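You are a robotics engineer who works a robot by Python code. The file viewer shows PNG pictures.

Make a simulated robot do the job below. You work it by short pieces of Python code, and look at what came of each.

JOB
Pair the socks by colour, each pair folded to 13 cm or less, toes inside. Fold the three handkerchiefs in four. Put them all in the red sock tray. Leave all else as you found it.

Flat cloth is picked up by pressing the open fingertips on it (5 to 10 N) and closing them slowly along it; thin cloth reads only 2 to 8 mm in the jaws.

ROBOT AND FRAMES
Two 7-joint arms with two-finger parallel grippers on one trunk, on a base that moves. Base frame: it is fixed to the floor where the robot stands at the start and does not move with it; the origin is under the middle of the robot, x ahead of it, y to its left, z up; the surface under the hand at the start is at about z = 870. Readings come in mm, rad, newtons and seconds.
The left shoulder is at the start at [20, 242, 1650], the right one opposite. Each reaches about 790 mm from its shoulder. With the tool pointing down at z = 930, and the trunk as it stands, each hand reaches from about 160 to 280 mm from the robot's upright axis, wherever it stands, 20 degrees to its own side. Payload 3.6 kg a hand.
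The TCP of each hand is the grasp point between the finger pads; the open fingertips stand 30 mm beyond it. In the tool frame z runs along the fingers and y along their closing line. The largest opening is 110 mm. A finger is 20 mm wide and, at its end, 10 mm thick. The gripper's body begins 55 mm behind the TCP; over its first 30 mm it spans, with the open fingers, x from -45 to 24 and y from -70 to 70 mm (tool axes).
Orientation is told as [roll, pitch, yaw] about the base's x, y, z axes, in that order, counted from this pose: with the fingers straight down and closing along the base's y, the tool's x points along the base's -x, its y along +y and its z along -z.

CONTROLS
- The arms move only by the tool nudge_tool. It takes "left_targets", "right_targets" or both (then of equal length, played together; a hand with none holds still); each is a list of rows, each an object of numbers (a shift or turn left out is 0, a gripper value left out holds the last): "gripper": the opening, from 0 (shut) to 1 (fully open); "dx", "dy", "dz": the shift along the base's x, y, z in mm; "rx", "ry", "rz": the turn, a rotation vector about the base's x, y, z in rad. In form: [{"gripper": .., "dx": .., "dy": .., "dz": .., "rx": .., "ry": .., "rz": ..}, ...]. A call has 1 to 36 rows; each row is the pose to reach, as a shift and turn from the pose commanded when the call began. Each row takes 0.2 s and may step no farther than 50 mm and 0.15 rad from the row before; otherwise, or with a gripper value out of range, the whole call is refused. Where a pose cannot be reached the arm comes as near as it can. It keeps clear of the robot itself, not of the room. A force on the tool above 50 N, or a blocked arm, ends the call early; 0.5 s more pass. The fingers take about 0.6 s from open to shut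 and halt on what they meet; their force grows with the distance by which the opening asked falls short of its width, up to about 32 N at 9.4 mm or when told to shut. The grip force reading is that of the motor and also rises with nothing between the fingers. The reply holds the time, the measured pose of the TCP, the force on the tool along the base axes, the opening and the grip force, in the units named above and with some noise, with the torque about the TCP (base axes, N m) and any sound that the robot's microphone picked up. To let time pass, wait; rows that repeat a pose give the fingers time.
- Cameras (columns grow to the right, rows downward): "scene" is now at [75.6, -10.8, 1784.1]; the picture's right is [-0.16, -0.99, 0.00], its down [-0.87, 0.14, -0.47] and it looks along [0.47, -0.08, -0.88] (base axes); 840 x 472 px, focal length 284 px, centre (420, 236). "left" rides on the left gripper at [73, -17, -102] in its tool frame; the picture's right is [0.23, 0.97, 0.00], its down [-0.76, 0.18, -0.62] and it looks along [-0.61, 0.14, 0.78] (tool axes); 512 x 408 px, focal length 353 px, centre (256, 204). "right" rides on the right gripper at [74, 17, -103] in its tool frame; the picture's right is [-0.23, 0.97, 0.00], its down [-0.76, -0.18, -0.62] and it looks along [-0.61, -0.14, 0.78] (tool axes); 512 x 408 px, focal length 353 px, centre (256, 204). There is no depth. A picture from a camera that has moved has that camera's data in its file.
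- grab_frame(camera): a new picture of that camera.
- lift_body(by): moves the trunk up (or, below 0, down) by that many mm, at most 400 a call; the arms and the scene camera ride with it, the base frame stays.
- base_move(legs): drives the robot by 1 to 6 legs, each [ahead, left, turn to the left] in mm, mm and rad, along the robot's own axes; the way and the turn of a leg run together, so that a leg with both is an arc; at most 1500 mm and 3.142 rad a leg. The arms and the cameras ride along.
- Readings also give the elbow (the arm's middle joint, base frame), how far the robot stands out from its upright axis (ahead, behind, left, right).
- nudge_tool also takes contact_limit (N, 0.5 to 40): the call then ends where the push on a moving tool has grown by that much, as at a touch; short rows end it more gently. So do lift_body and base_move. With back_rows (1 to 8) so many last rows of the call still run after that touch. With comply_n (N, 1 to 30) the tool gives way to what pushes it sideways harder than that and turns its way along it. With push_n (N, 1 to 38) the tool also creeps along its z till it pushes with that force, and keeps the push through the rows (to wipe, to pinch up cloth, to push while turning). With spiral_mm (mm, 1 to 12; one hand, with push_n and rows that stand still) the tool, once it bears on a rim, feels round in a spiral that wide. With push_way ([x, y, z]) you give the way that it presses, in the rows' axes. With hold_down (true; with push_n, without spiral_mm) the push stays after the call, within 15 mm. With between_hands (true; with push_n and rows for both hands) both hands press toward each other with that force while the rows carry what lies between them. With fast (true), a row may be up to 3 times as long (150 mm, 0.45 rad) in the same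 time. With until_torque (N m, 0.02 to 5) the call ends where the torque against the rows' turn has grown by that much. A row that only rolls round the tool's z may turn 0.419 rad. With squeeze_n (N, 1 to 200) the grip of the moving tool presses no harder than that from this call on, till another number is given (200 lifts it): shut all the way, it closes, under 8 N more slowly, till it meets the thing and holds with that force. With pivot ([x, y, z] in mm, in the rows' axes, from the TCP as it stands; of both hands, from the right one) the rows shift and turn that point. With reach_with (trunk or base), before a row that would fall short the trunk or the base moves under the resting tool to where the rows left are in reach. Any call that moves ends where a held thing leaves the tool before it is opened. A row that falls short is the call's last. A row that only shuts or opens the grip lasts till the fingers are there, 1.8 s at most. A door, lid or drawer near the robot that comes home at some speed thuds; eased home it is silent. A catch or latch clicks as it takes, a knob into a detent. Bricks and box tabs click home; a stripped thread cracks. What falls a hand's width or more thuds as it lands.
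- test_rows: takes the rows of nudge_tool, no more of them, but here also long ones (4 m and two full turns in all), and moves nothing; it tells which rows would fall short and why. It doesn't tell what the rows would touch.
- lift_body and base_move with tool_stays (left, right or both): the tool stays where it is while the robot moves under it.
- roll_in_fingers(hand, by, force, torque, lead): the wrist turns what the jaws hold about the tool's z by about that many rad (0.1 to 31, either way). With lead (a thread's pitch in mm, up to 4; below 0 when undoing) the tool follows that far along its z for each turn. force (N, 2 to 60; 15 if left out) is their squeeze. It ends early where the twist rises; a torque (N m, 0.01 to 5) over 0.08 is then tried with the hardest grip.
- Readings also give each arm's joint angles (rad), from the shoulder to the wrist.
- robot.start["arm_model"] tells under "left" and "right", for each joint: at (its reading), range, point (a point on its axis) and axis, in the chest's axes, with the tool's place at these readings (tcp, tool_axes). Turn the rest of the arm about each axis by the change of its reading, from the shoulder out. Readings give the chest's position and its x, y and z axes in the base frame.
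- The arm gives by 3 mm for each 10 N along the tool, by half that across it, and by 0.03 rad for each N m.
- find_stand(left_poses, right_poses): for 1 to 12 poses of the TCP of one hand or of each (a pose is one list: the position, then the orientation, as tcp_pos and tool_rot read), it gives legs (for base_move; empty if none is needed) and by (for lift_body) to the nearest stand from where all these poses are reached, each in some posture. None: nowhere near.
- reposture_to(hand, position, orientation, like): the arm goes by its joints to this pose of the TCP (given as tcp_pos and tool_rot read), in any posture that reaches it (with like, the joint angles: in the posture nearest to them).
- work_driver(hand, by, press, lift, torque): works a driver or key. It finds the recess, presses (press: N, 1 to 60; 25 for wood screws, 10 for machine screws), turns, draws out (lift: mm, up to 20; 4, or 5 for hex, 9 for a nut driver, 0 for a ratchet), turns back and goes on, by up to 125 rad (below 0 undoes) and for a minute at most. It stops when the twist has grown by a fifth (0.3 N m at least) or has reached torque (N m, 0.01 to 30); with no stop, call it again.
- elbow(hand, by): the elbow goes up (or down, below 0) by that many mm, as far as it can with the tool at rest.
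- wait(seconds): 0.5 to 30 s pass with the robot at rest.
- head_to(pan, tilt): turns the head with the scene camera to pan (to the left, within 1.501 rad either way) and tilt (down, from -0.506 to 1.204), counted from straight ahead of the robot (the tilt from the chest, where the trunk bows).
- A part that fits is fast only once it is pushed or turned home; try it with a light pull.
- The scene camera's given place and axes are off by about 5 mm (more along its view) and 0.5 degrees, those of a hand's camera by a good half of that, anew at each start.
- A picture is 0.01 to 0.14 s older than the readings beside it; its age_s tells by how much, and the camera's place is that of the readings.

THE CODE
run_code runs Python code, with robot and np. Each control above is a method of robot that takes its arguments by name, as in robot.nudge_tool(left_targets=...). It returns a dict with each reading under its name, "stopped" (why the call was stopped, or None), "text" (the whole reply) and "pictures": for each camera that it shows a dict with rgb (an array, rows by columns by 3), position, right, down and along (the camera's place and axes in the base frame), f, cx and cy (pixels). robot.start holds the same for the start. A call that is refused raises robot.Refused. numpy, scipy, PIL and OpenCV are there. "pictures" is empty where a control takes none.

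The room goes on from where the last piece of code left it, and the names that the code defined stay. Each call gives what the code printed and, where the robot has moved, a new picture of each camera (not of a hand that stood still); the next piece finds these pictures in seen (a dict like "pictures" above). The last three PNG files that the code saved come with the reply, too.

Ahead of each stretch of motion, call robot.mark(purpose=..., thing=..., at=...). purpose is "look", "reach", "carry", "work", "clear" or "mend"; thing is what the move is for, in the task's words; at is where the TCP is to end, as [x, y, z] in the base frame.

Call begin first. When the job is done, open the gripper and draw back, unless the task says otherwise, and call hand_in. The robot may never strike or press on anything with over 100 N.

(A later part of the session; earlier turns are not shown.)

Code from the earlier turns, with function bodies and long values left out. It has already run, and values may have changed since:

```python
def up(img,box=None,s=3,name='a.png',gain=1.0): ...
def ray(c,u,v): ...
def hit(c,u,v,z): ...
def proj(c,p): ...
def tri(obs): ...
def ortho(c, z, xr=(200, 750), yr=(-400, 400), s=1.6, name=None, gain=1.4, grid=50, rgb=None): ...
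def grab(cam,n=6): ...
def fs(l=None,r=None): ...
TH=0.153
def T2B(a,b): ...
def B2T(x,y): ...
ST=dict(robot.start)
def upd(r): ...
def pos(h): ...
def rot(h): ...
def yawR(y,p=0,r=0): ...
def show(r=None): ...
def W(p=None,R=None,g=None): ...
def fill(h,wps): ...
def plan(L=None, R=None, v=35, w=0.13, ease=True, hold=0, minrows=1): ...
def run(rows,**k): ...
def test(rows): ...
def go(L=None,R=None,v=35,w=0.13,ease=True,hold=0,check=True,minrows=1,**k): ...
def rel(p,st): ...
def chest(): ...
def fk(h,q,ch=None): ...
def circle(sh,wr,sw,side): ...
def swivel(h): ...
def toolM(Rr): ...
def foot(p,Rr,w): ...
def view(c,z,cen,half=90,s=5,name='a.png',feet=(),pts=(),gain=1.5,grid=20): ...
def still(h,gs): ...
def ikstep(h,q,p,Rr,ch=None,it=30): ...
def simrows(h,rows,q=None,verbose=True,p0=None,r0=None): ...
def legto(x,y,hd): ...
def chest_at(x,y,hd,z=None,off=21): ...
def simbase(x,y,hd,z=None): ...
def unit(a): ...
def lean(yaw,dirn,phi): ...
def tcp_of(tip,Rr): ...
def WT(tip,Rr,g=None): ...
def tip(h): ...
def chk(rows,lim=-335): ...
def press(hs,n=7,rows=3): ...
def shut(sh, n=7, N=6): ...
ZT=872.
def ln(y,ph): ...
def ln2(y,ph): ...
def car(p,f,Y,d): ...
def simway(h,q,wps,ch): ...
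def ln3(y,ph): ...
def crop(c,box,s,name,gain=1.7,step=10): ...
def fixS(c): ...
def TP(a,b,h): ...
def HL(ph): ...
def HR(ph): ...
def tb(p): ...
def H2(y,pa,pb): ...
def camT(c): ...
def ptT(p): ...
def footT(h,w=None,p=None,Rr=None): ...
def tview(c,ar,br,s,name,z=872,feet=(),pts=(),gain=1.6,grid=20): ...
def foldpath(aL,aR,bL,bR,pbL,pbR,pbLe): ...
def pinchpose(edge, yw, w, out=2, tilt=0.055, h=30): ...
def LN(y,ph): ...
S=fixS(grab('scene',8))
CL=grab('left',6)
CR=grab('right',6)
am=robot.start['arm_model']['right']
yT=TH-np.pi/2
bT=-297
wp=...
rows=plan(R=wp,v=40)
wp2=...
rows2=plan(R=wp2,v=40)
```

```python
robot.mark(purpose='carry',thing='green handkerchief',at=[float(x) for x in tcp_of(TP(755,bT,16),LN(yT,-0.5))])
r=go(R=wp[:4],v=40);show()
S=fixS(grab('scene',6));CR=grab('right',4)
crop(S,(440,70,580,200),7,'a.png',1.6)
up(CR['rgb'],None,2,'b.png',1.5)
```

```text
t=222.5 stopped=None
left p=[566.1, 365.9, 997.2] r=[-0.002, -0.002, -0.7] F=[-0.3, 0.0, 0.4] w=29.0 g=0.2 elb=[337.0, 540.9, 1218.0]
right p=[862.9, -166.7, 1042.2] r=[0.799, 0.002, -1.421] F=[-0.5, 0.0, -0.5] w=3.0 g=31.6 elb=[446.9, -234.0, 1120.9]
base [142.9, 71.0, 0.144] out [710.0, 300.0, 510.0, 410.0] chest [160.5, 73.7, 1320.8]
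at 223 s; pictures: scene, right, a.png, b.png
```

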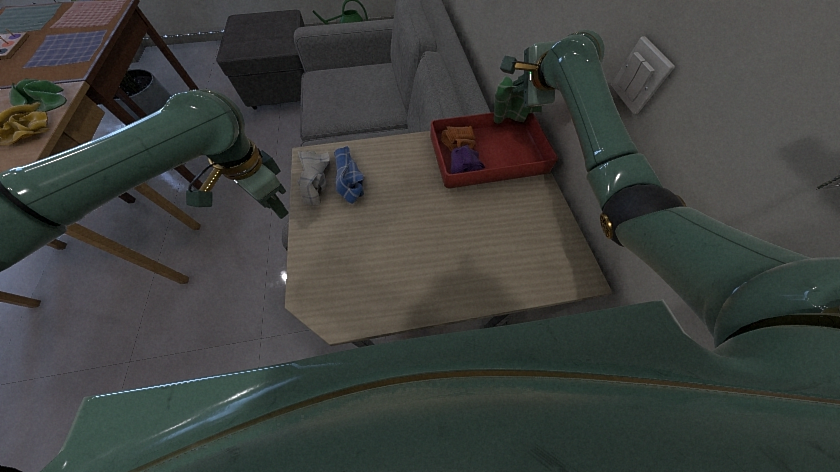

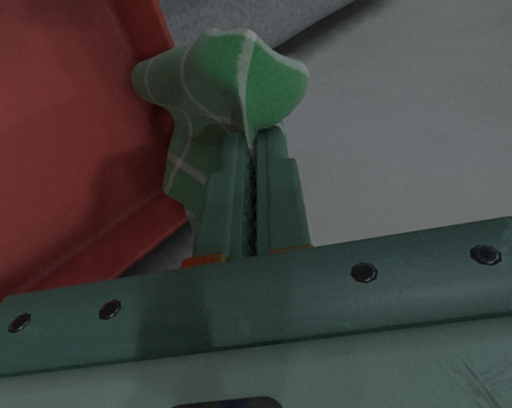

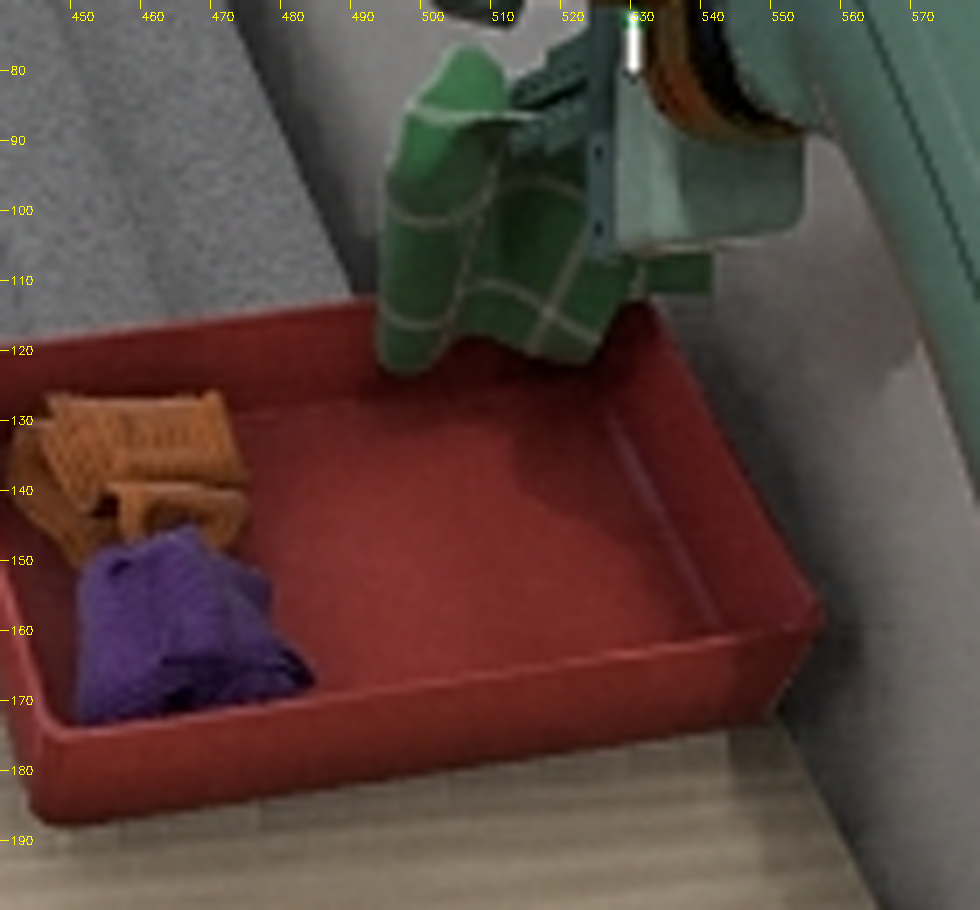

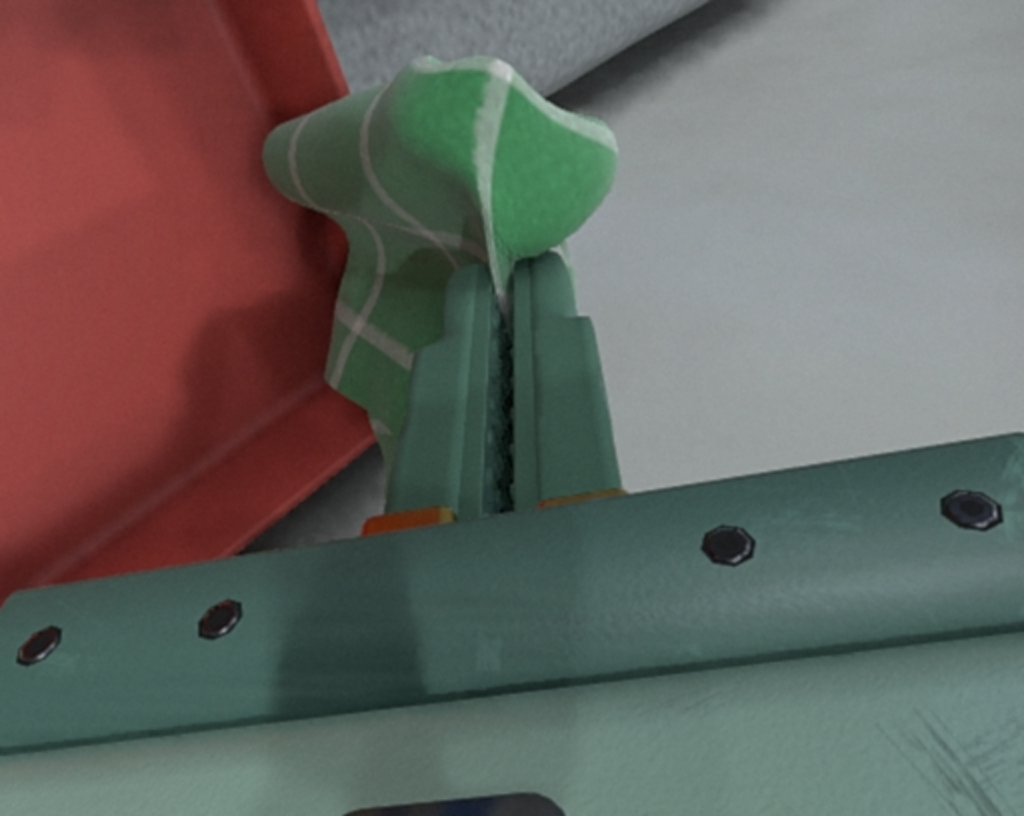

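```python
for o in [((498,123),(135,78)),((524,122),(165,191)),((506,77),(305,70)),((511,118),(172,117))]:
    p,e=tri([(S,*o[0]),(CR,*o[1])]);print(tb(p),e)
for z in (930,950,970,990):print(z-ZT,tb(hit(S,542,112,z)),tb(hit(S,542,106,z)))
print(tb(tip('right')))
CL=grab('left',4);up(CL['rgb'],None,2,'b.png',1.5)
```

```text
[ 862. -283.   30.] [np.float64(3.7), np.float64(3.7)]
[ 846. -356.   36.] [np.float64(0.5), np.float64(0.5)]
[ 871. -274.  160.] [np.float64(3.7), np.float64(3.7)]
[ 875. -321.   30.] [np.float64(7.4), np.float64(7.4)]
58.0 [ 851. -402.   58.] [ 875. -411.   58.]
78.0 [ 828. -385.   78.] [ 851. -394.   78.]
98.0 [ 805. -368.   98.] [ 827. -377.   98.]
118.0 [ 782. -351.  118.] [ 803. -359.  118.]
[ 849. -296.  149.]
at 223 s; pictures: b.png
```

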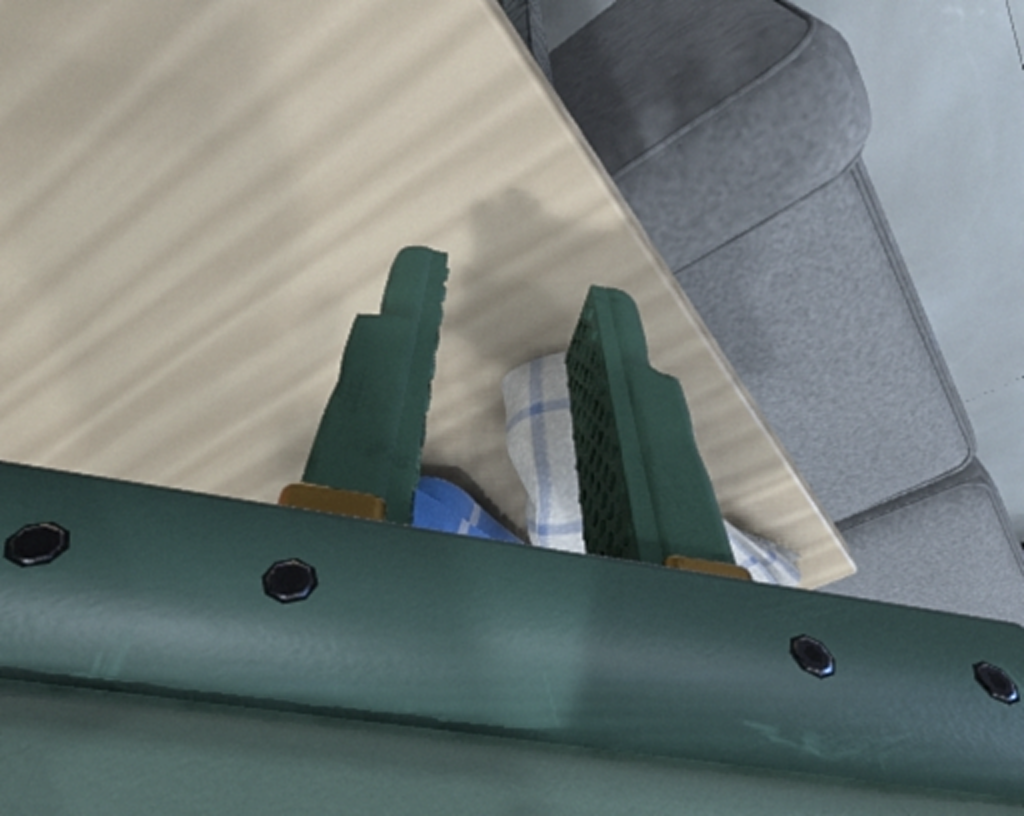

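```python
bT=-274
wp=[WT(TP(832,-278,134),LN(yT,-0.8)),WT(TP(812,bT,114),LN(yT,-0.8)),WT(TP(790,bT,86),LN(yT,-0.72)),WT(TP(770,bT,54),LN(yT,-0.62)),WT(TP(752,bT,20),LN(yT,-0.52))]
rows=plan(R=wp,v=22);print(len(rows['right_targets']))
if chk(rows):
    robot.mark(purpose='carry',thing='green handkerchief',at=[float(x) for x in wp[-1][0]])
    r=run(rows);show()
S=fixS(grab('scene',6));CR=grab('right',4)
crop(S,(440,70,580,200),7,'a.png',1.6)
up(CR['rgb'],None,2,'b.png',1.5)
```

```text
9
right pred elbow end [ 395. -237. 1074.] min b -300 max err 0.0 q [ 0.55  0.35 -0.25  1.26  0.76 -1.39  2.09]
t=225.7 stopped=None
left p=[566.0, 365.9, 997.3] r=[-0.002, -0.002, -0.7] F=[-0.6, 0.3, 0.2] w=29.0 g=0.1 elb=[336.9, 540.1, 1218.0]
right p=[769.6, -159.7, 918.0] r=[0.524, 0.0, -1.414] F=[-0.1, 0.2, -0.2] w=3.0 g=32.1 elb=[393.0, -239.0, 1073.8]
base [142.9, 71.0, 0.144] out [610.0, 300.0, 510.0, 410.0] chest [160.4, 73.6, 1321.2]
at 226 s; pictures: scene, right, a.png, b.png
```

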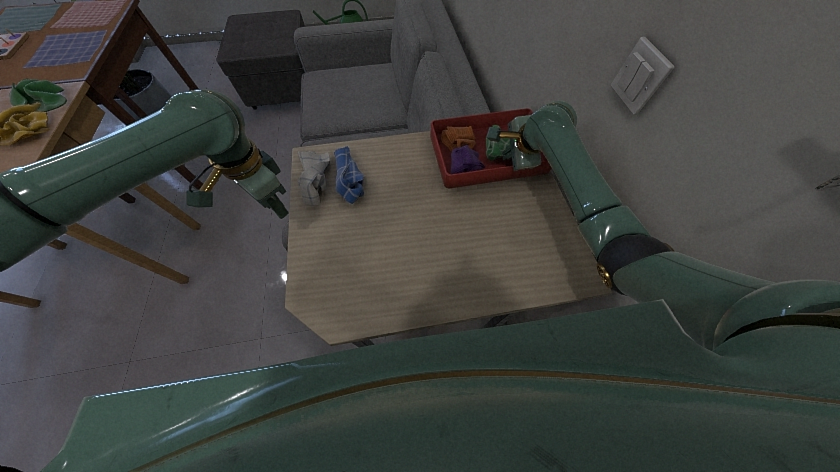

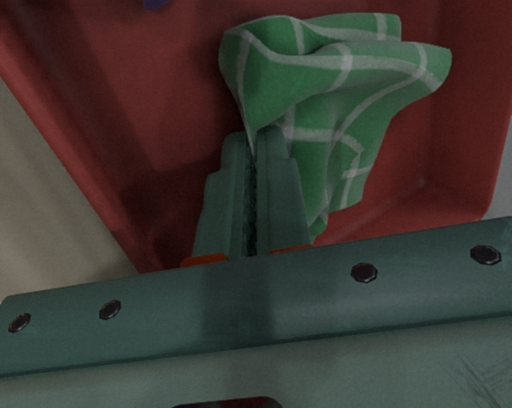

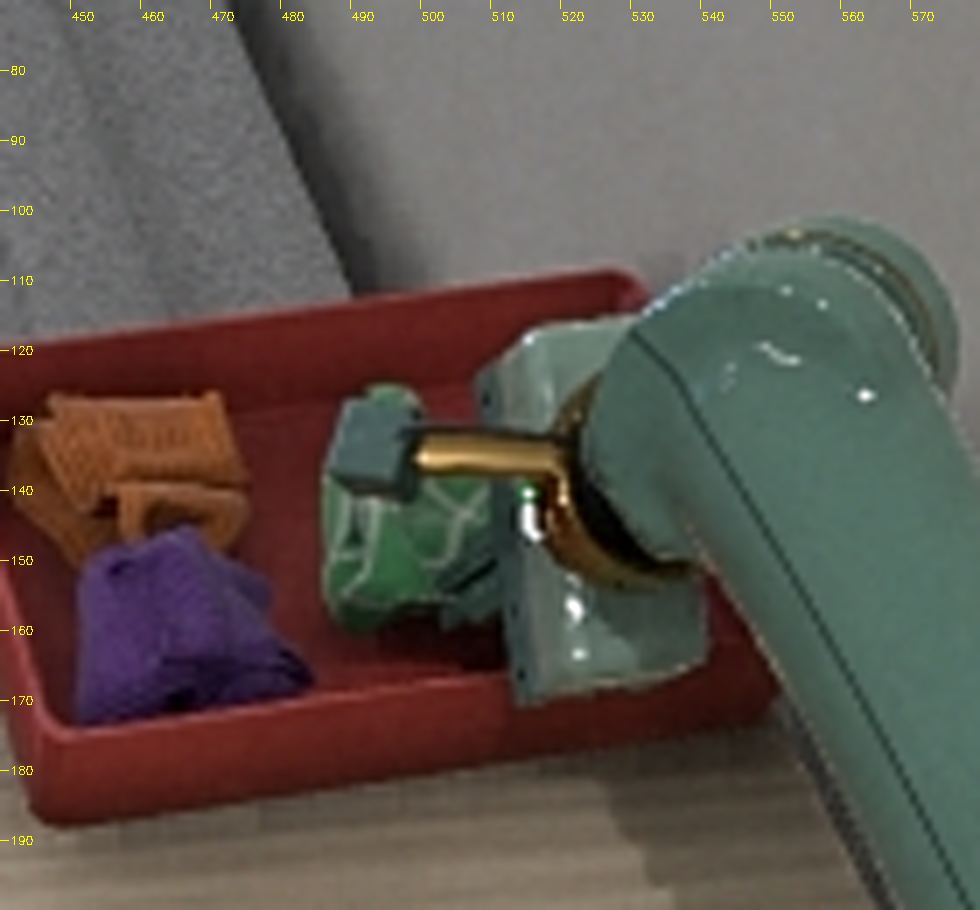

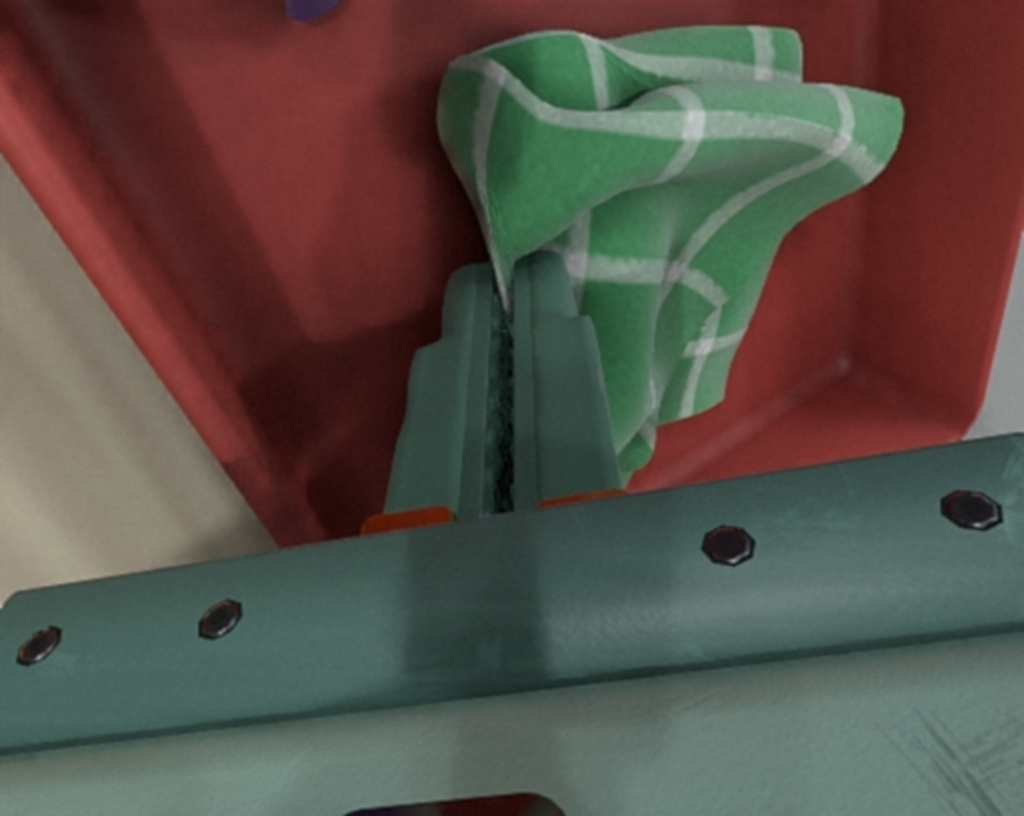

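```python
wp=[WT(TP(751,bT,15),LN(yT,-0.52),12),WT(TP(749,bT,16),LN(yT,-0.52),24),WT(TP(738,bT,42),LN(yT,-0.52),26),WT(TP(726,bT+4,90),LN(yT,-0.5),26),WT(TP(700,-235,150),LN(yT+0.2,-0.45),30)]
rows=plan(R=wp,v=[3,3,16,35,40],ease=False);print(len(rows['right_targets']))
if chk(rows):
    robot.mark(purpose='clear',thing='green handkerchief',at=[float(x) for x in wp[-1][0]])
    r=run(rows);show()
S=fixS(grab('scene',6));CR=grab('right',4)
crop(S,(440,70,580,200),7,'a.png',1.6)
up(CR['rgb'],None,2,'b.png',1.5)
```

```text
8
right pred elbow end [ 399. -245. 1081.] min b -304 max err 0.0 q [ 0.57  0.37 -0.16  1.73  1.2  -2.12  2.34]
t=227.9 stopped=None
left p=[566.1, 365.7, 997.2] r=[-0.002, -0.002, -0.7] F=[-0.2, 0.1, 0.2] w=29.0 g=0.0 elb=[336.9, 540.1, 1218.0]
right p=[716.0, -130.7, 1049.6] r=[0.447, -0.008, -1.214] F=[-0.4, 0.2, -0.6] w=30.8 g=0.1 elb=[400.1, -247.2, 1081.9]
base [142.9, 70.9, 0.144] out [580.0, 300.0, 510.0, 420.0] chest [160.3, 73.5, 1321.6]
at 228 s; pictures: scene, right, a.png, b.png
```

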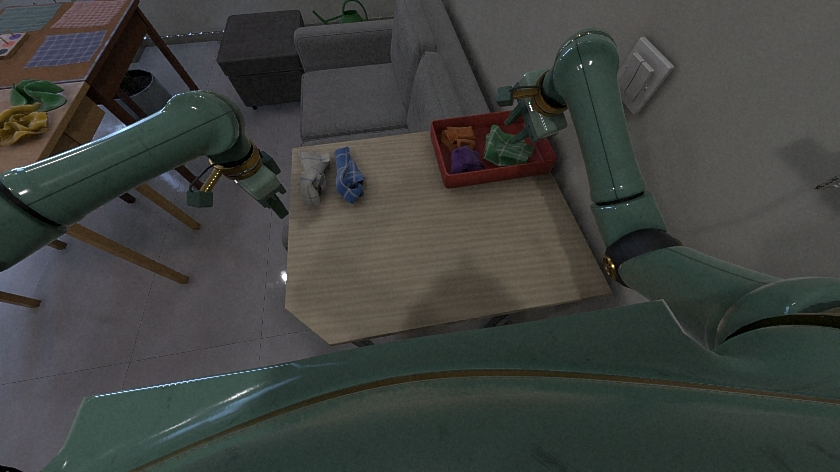

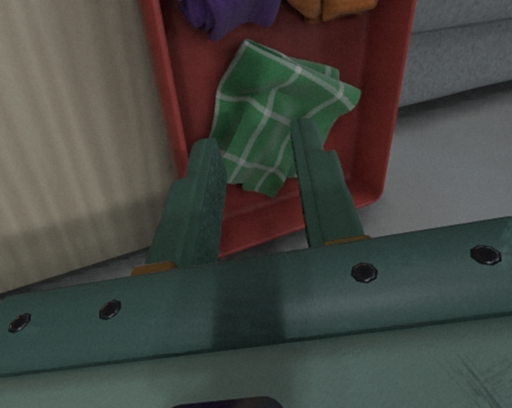

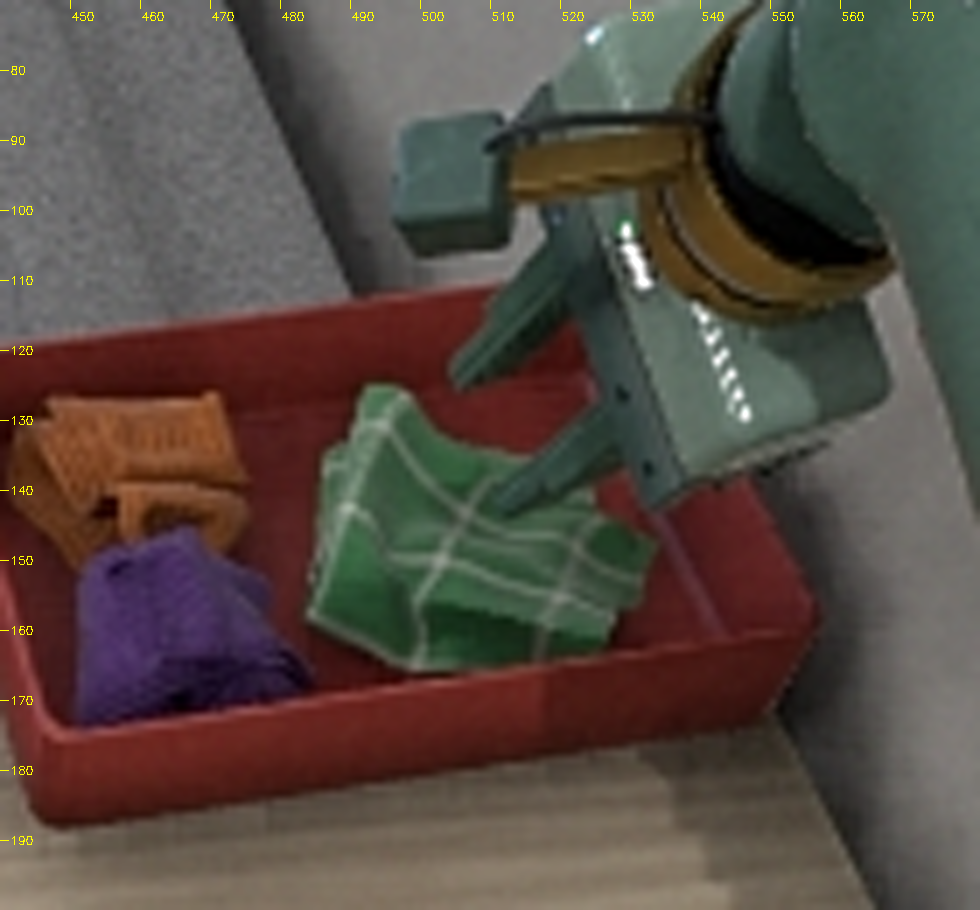

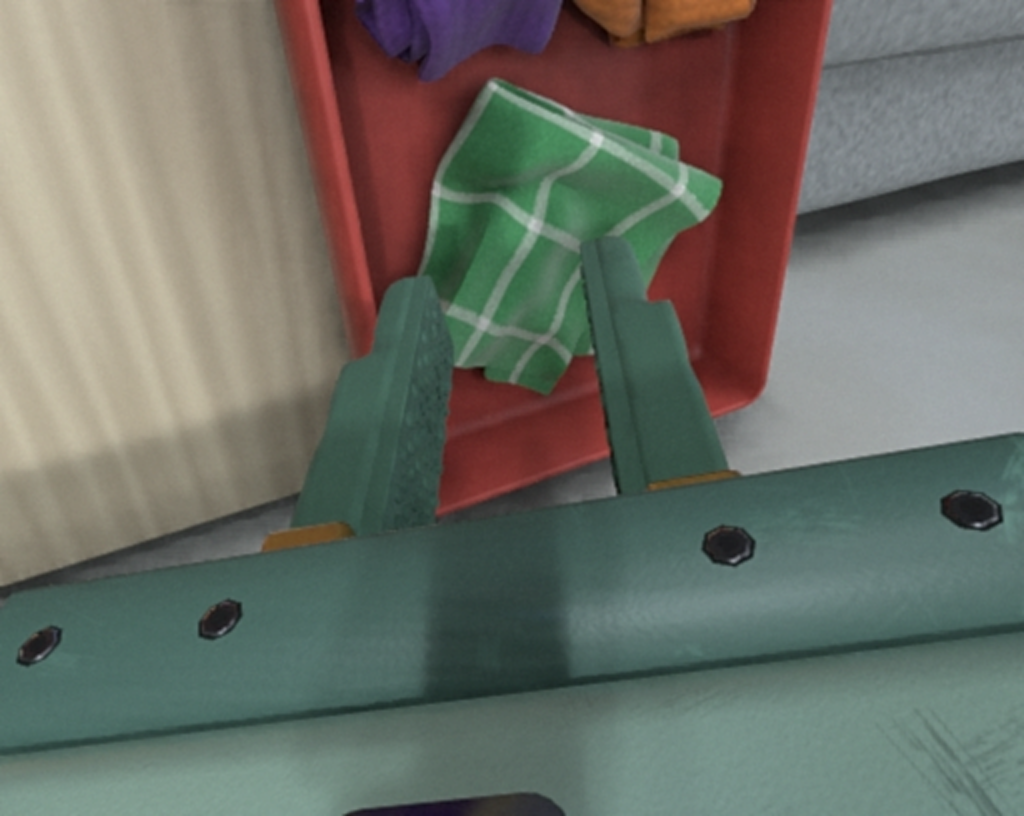

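```python
CR=grab('right',10);S=fixS(grab('scene',12))
tview(CR,(680,890),(-400,-190),4.5,'a.png',z=882)
tview(S,(680,890),(-400,-190),4.5,'b.png',z=882)
crop(CR,(190,25,380,215),5.5,'c.png',1.7)
```

```text
at 228 s; pictures: a.png, b.png, c.png
```

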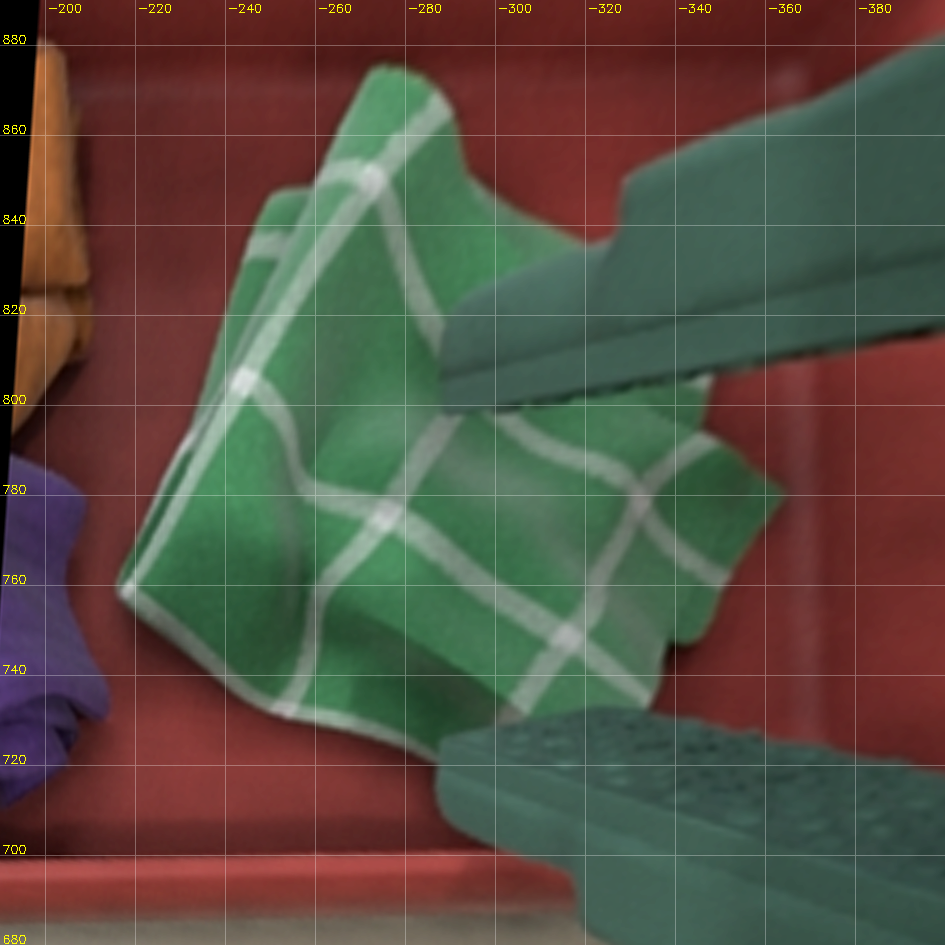

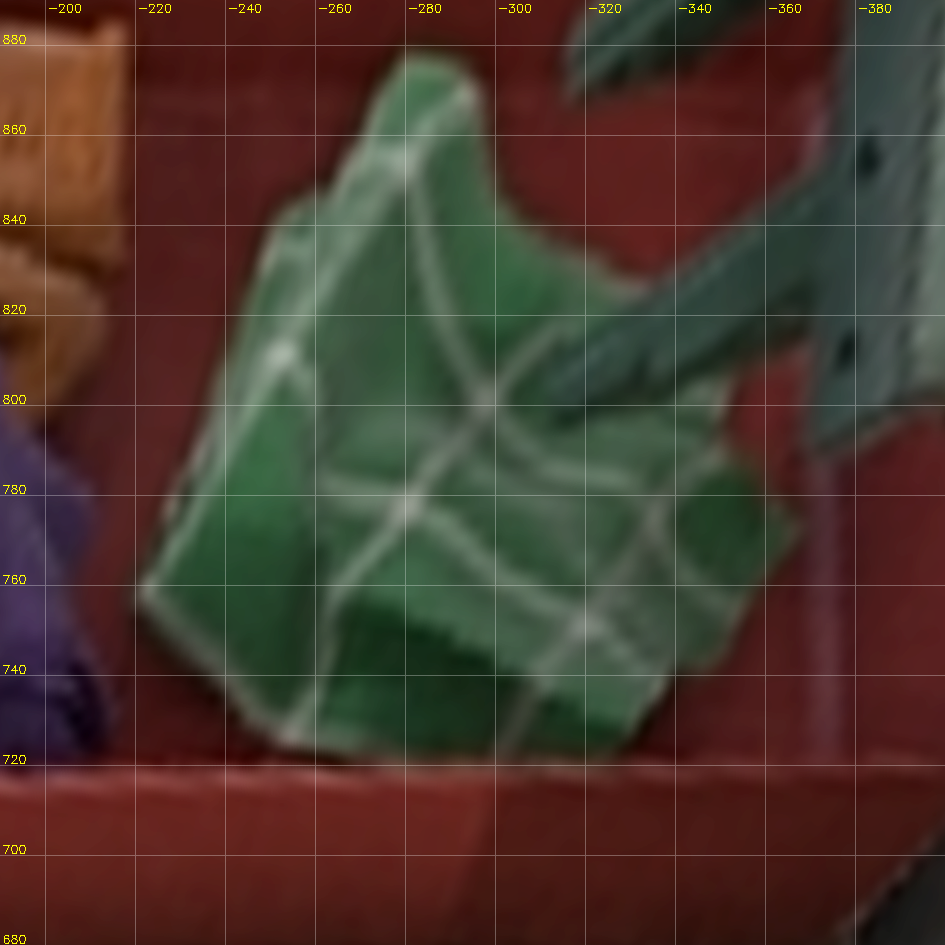

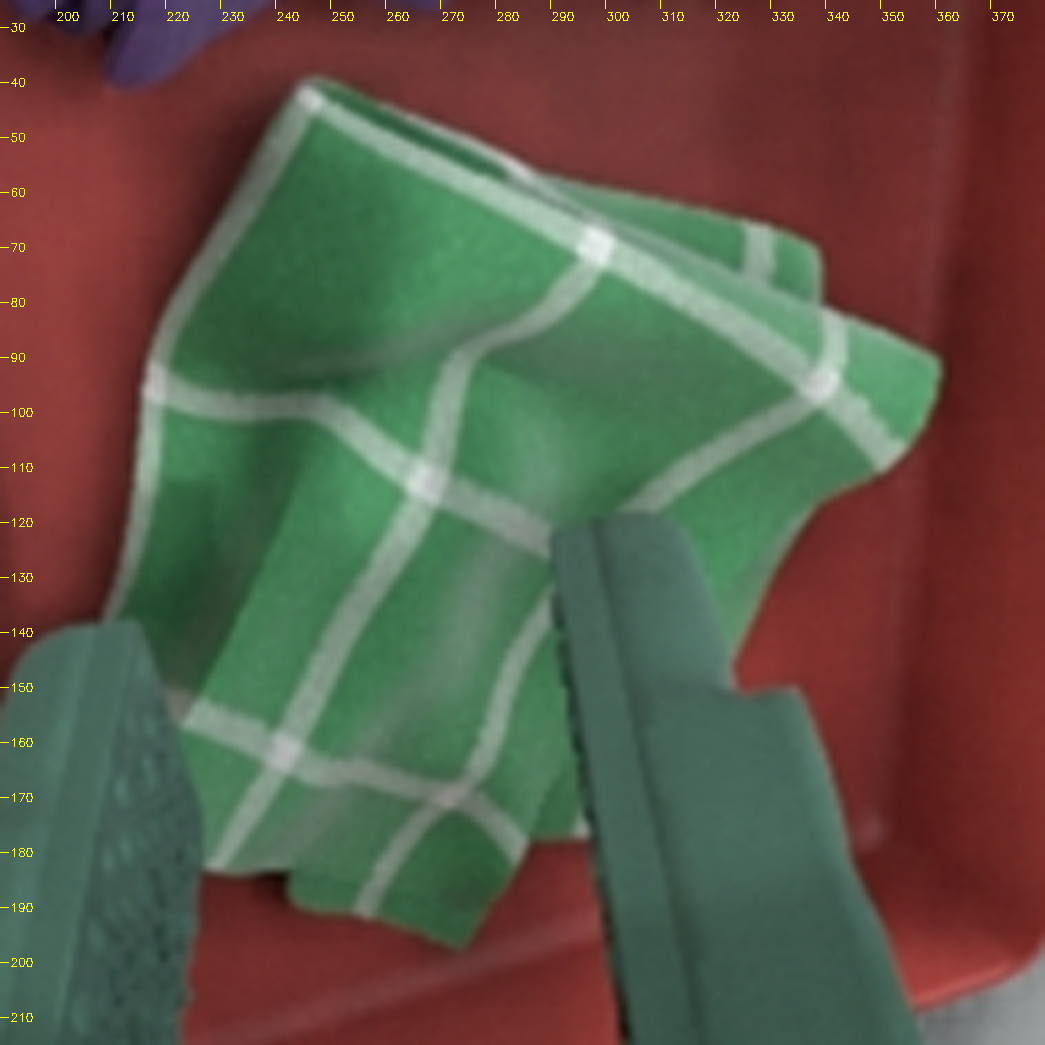

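```python
crop(S,(478,118,542,172),16,'a.png',1.9,step=5)
crop(CR,(215,120,315,210),10,'b.png',2.0,step=5)
```

```text
at 228 s; pictures: a.png, b.png
```

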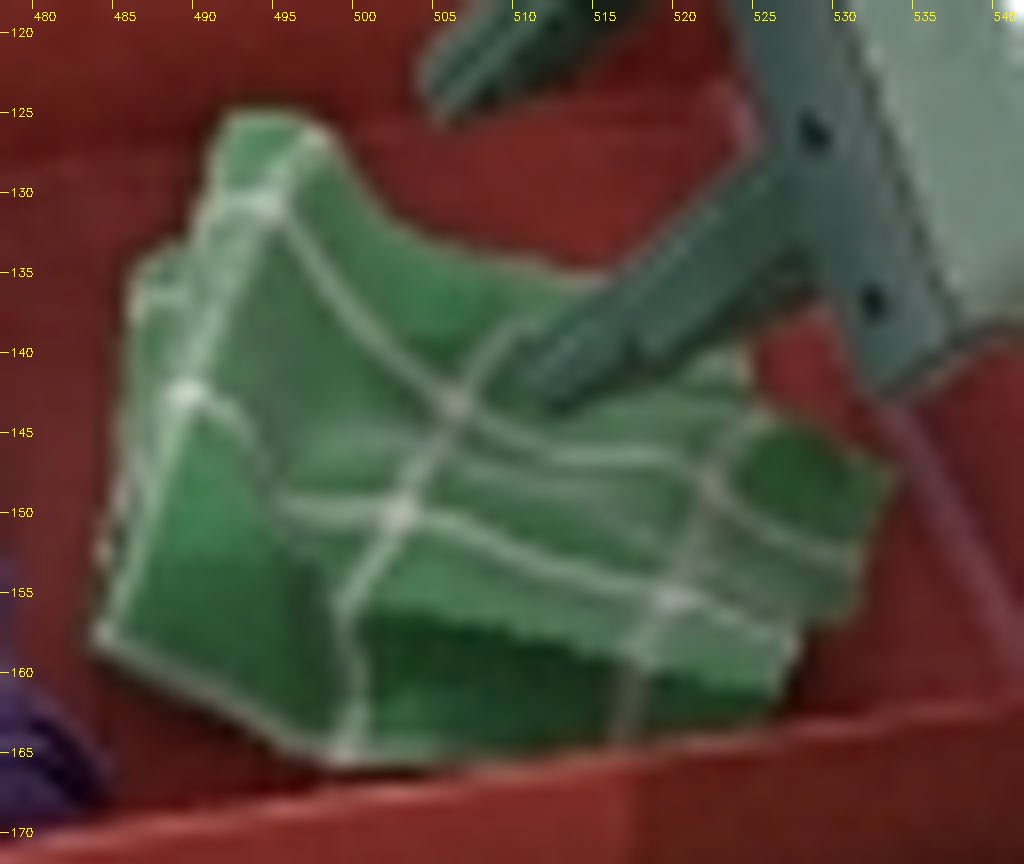

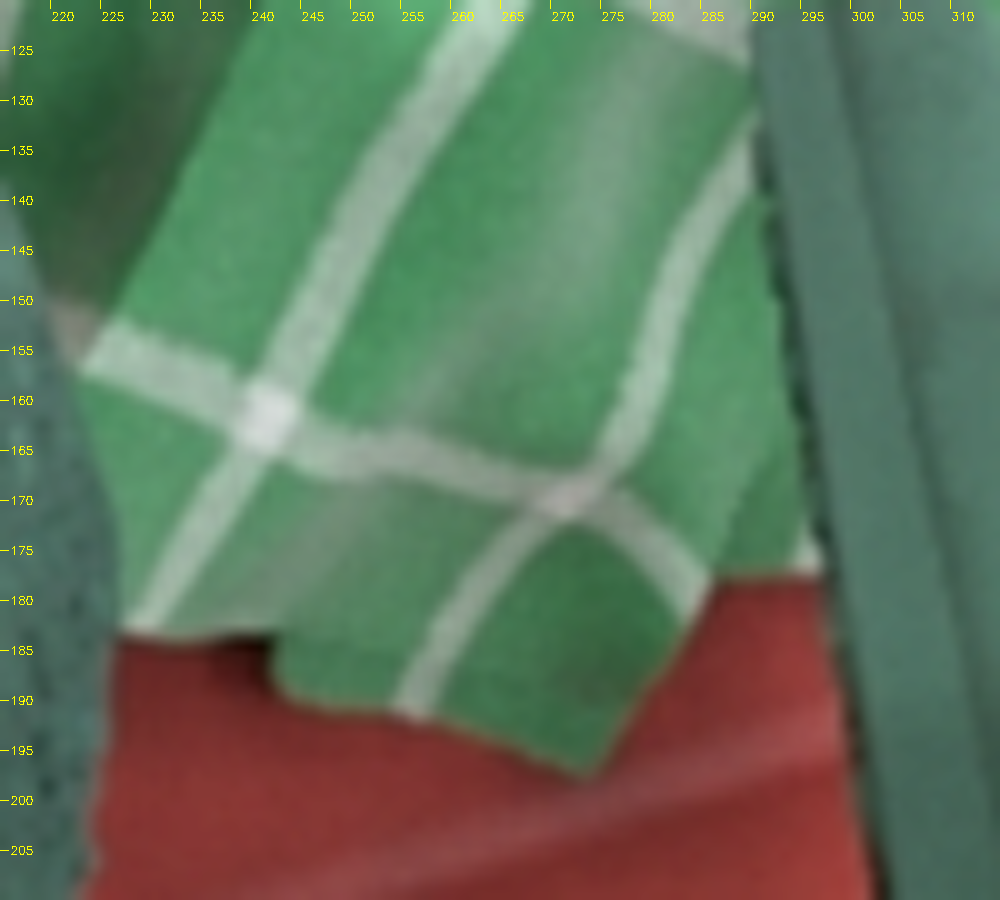

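```python
obs={'L1 corner':((533.7,147.3),(273.5,197.5)),'96,96':((522.3,148.2),(271.3,169.5)),'48,96':((520,155.3),(241.7,161.7)),'48,120':((527.5,158),(228.5,183)),'96,120':((531.3,153),(256,191.5)),'120,96':((525.3,144),(285,180)),'48,48':((503,150.2),(267,113)),'0,48':((499.5,165.3),(218,96)),'0,0':((484.5,157.6),(246,43)),'48,0':((489.7,142.6),(298.5,70)),'96,0':((494.3,130.6),(339,95)),'120,0':((497.7,126.6),(352,109)),'lower':((523.7,141),(296,176.5)),'lowtube96':((486.8,136.5),(328,68))}
for k,o in obs.items():
    p,e=tri([(S,o[0][0]-.5,o[0][1]-.5),(CR,o[1][0]-.5,o[1][1]-.5)]);print(k,tb(p),e)
print(tb(S['position']),tb(np.array(CR['position'])))
```

```text
L1 corner [ 785. -373.   -2.] [np.float64(1.2), np.float64(1.2)]
96,96 [ 778. -334.    9.] [np.float64(1.4), np.float64(1.4)]
48,96 [ 744. -311.   20.] [np.float64(1.3), np.float64(1.3)]
48,120 [ 729. -327.   23.] [np.float64(0.8), np.float64(0.8)]
96,120 [ 765. -359.   -0.] [np.float64(0.8), np.float64(0.8)]
120,96 [ 794. -350.    7.] [np.float64(0.5), np.float64(0.5)]
48,48 [ 768. -272.   22.] [np.float64(1.1), np.float64(1.1)]
0,48 [ 734. -256.    4.] [np.float64(0.7), np.float64(0.7)]
0,0 [ 754. -217.   19.] [np.float64(0.9), np.float64(0.9)]
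48,0 [ 789. -238.   35.] [np.float64(1.1), np.float64(1.1)]
96,0 [ 826. -262.   39.] [np.float64(0.5), np.float64(0.5)]
120,0 [ 847. -279.   33.] [np.float64(0.6), np.float64(0.6)]
lower [ 808. -351.    4.] [np.float64(0.5), np.float64(0.5)]
lowtube96 [ 825. -243.   23.] [np.float64(0.8), np.float64(0.8)]
[248.  41. 583.] [ 644. -171.  277.]
at 228 s; pictures: none, as the robot has not moved
```

```python
yG=-0.44
RG=lean(yG,-unit(yG),0.5)
pG=TP(822,-262,24)
zt=toolM(RG)[:,2]
wp=[WT(TP(745,-235,125),lean(-0.8,-unit(-0.1),0.48),36),WT(pG-zt*55,RG,36)]
rows=plan(R=wp,v=35);print(len(rows['right_targets']))
print(chk(plan(R=wp+[WT(pG,RG,36)],v=35)))
if chk(rows):
    robot.mark(purpose='mend',thing='green handkerchief',at=[float(x) for x in tcp_of(pG,RG)])
    r=run(rows);show()
S=fixS(grab('scene',8));CR2=grab('right',8)
crop(S,(440,70,580,200),7,'a.png',1.6)
up(CR2['rgb'],None,2,'b.png',1.7)
```

```text
9
right pred elbow end [ 488. -162. 1166.] min b -304 max err 0.0 q [ 1.04  0.19 -0.76  0.54  0.66 -1.22  1.26]
True
right pred elbow end [ 470. -199. 1143.] min b -304 max err 0.0 q [ 0.93  0.3  -0.68  0.99  0.75 -1.6   1.45]
t=230.1 stopped=None
left p=[566.1, 365.9, 997.3] r=[-0.002, -0.002, -0.7] F=[-0.4, 0.2, 0.4] w=29.0 g=0.0 elb=[336.9, 540.1, 1218.0]
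right p=[815.1, -115.1, 971.0] r=[0.0, -0.494, -0.445] F=[-0.3, 0.0, -0.3] w=35.2 g=0.1 elb=[470.1, -197.9, 1142.1]
base [142.9, 71.0, 0.144] out [670.0, 300.0, 510.0, 390.0] chest [160.2, 73.6, 1321.7]
at 230 s; pictures: scene, right, a.png, b.png
```

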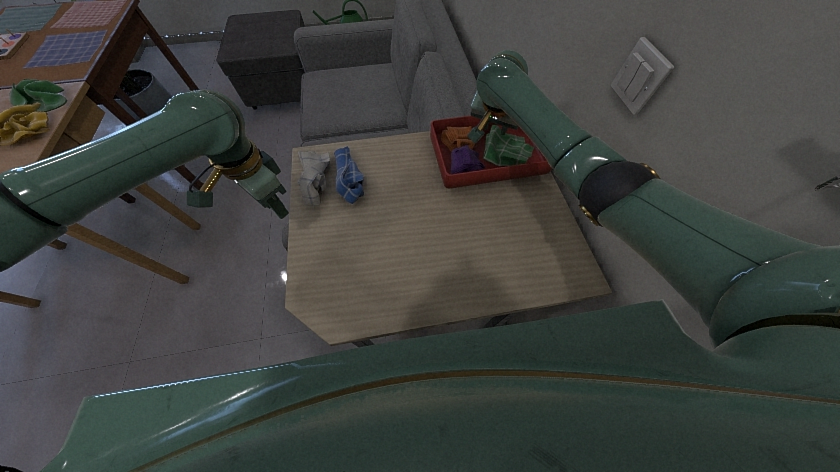

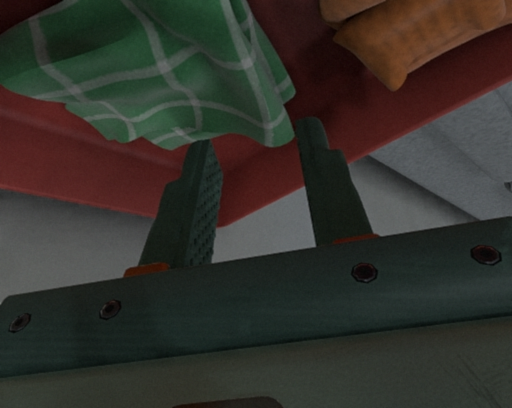

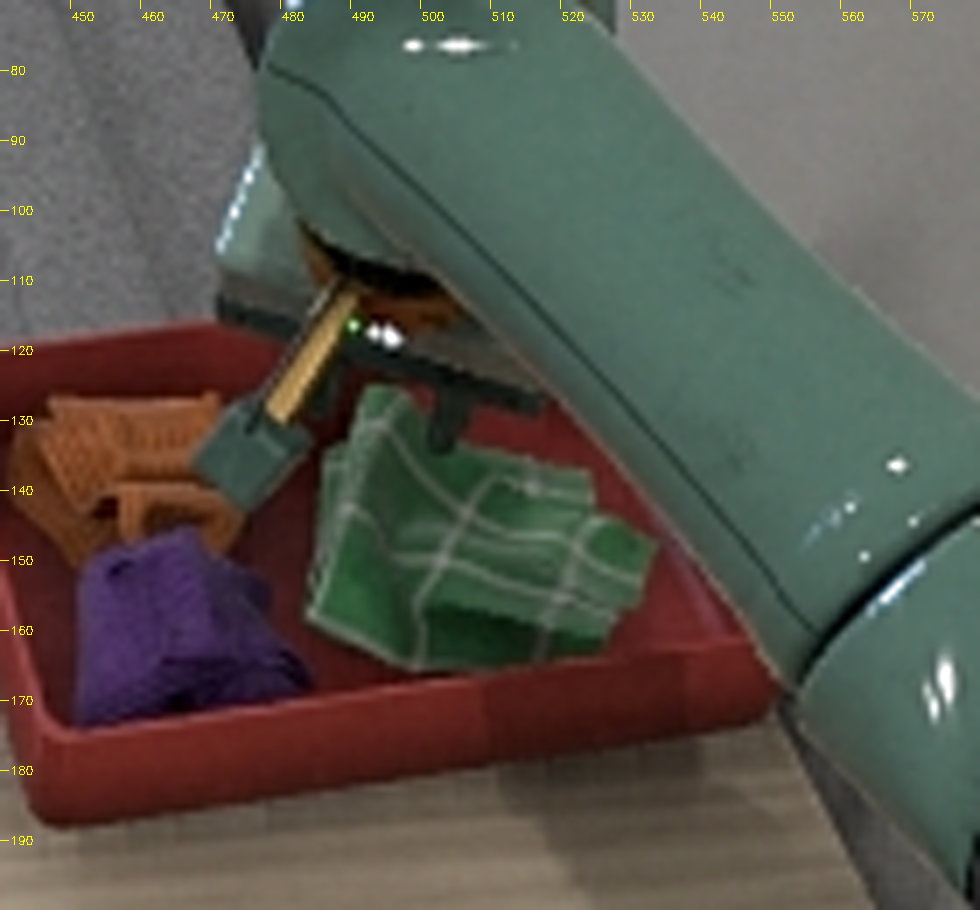

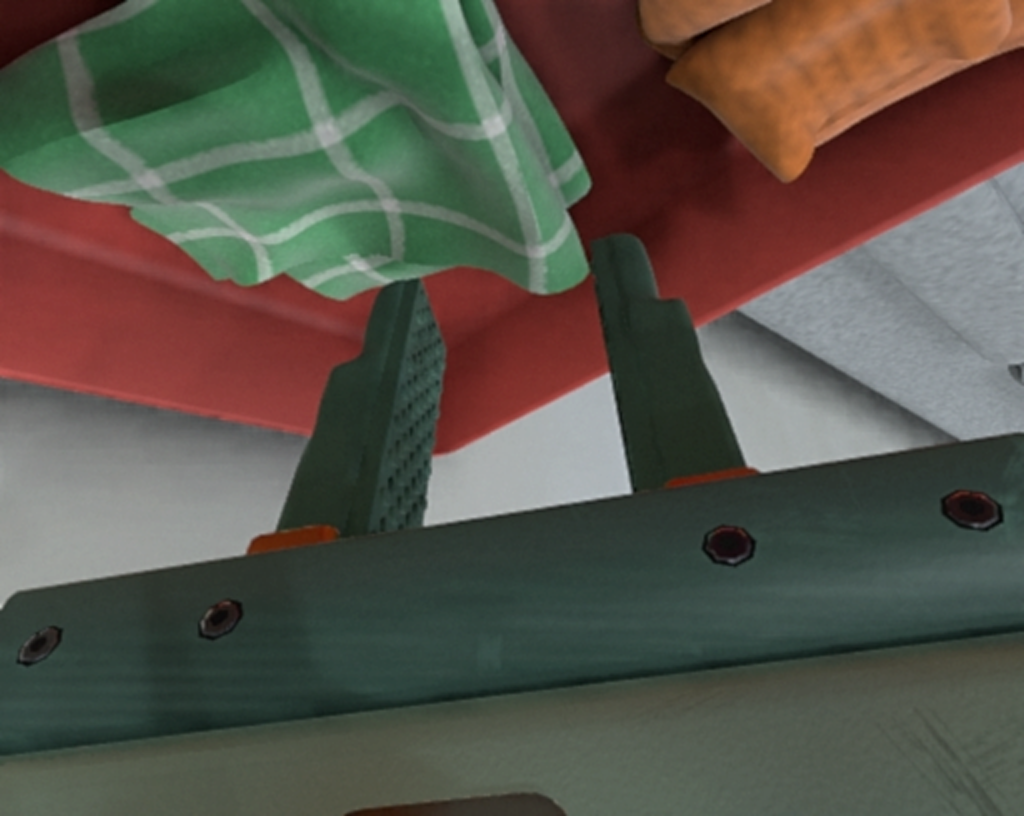

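```python
S=fixS(grab('scene',14))
crop(S,(478,118,542,172),16,'a.png',1.9,step=5)
crop(CR2,(40,70,240,170),6,'b.png',2.2,step=10)
tview(S,(680,890),(-400,-190),4.5,'c.png',z=878)
```

```text
at 230 s; pictures: a.png, b.png, c.png
```

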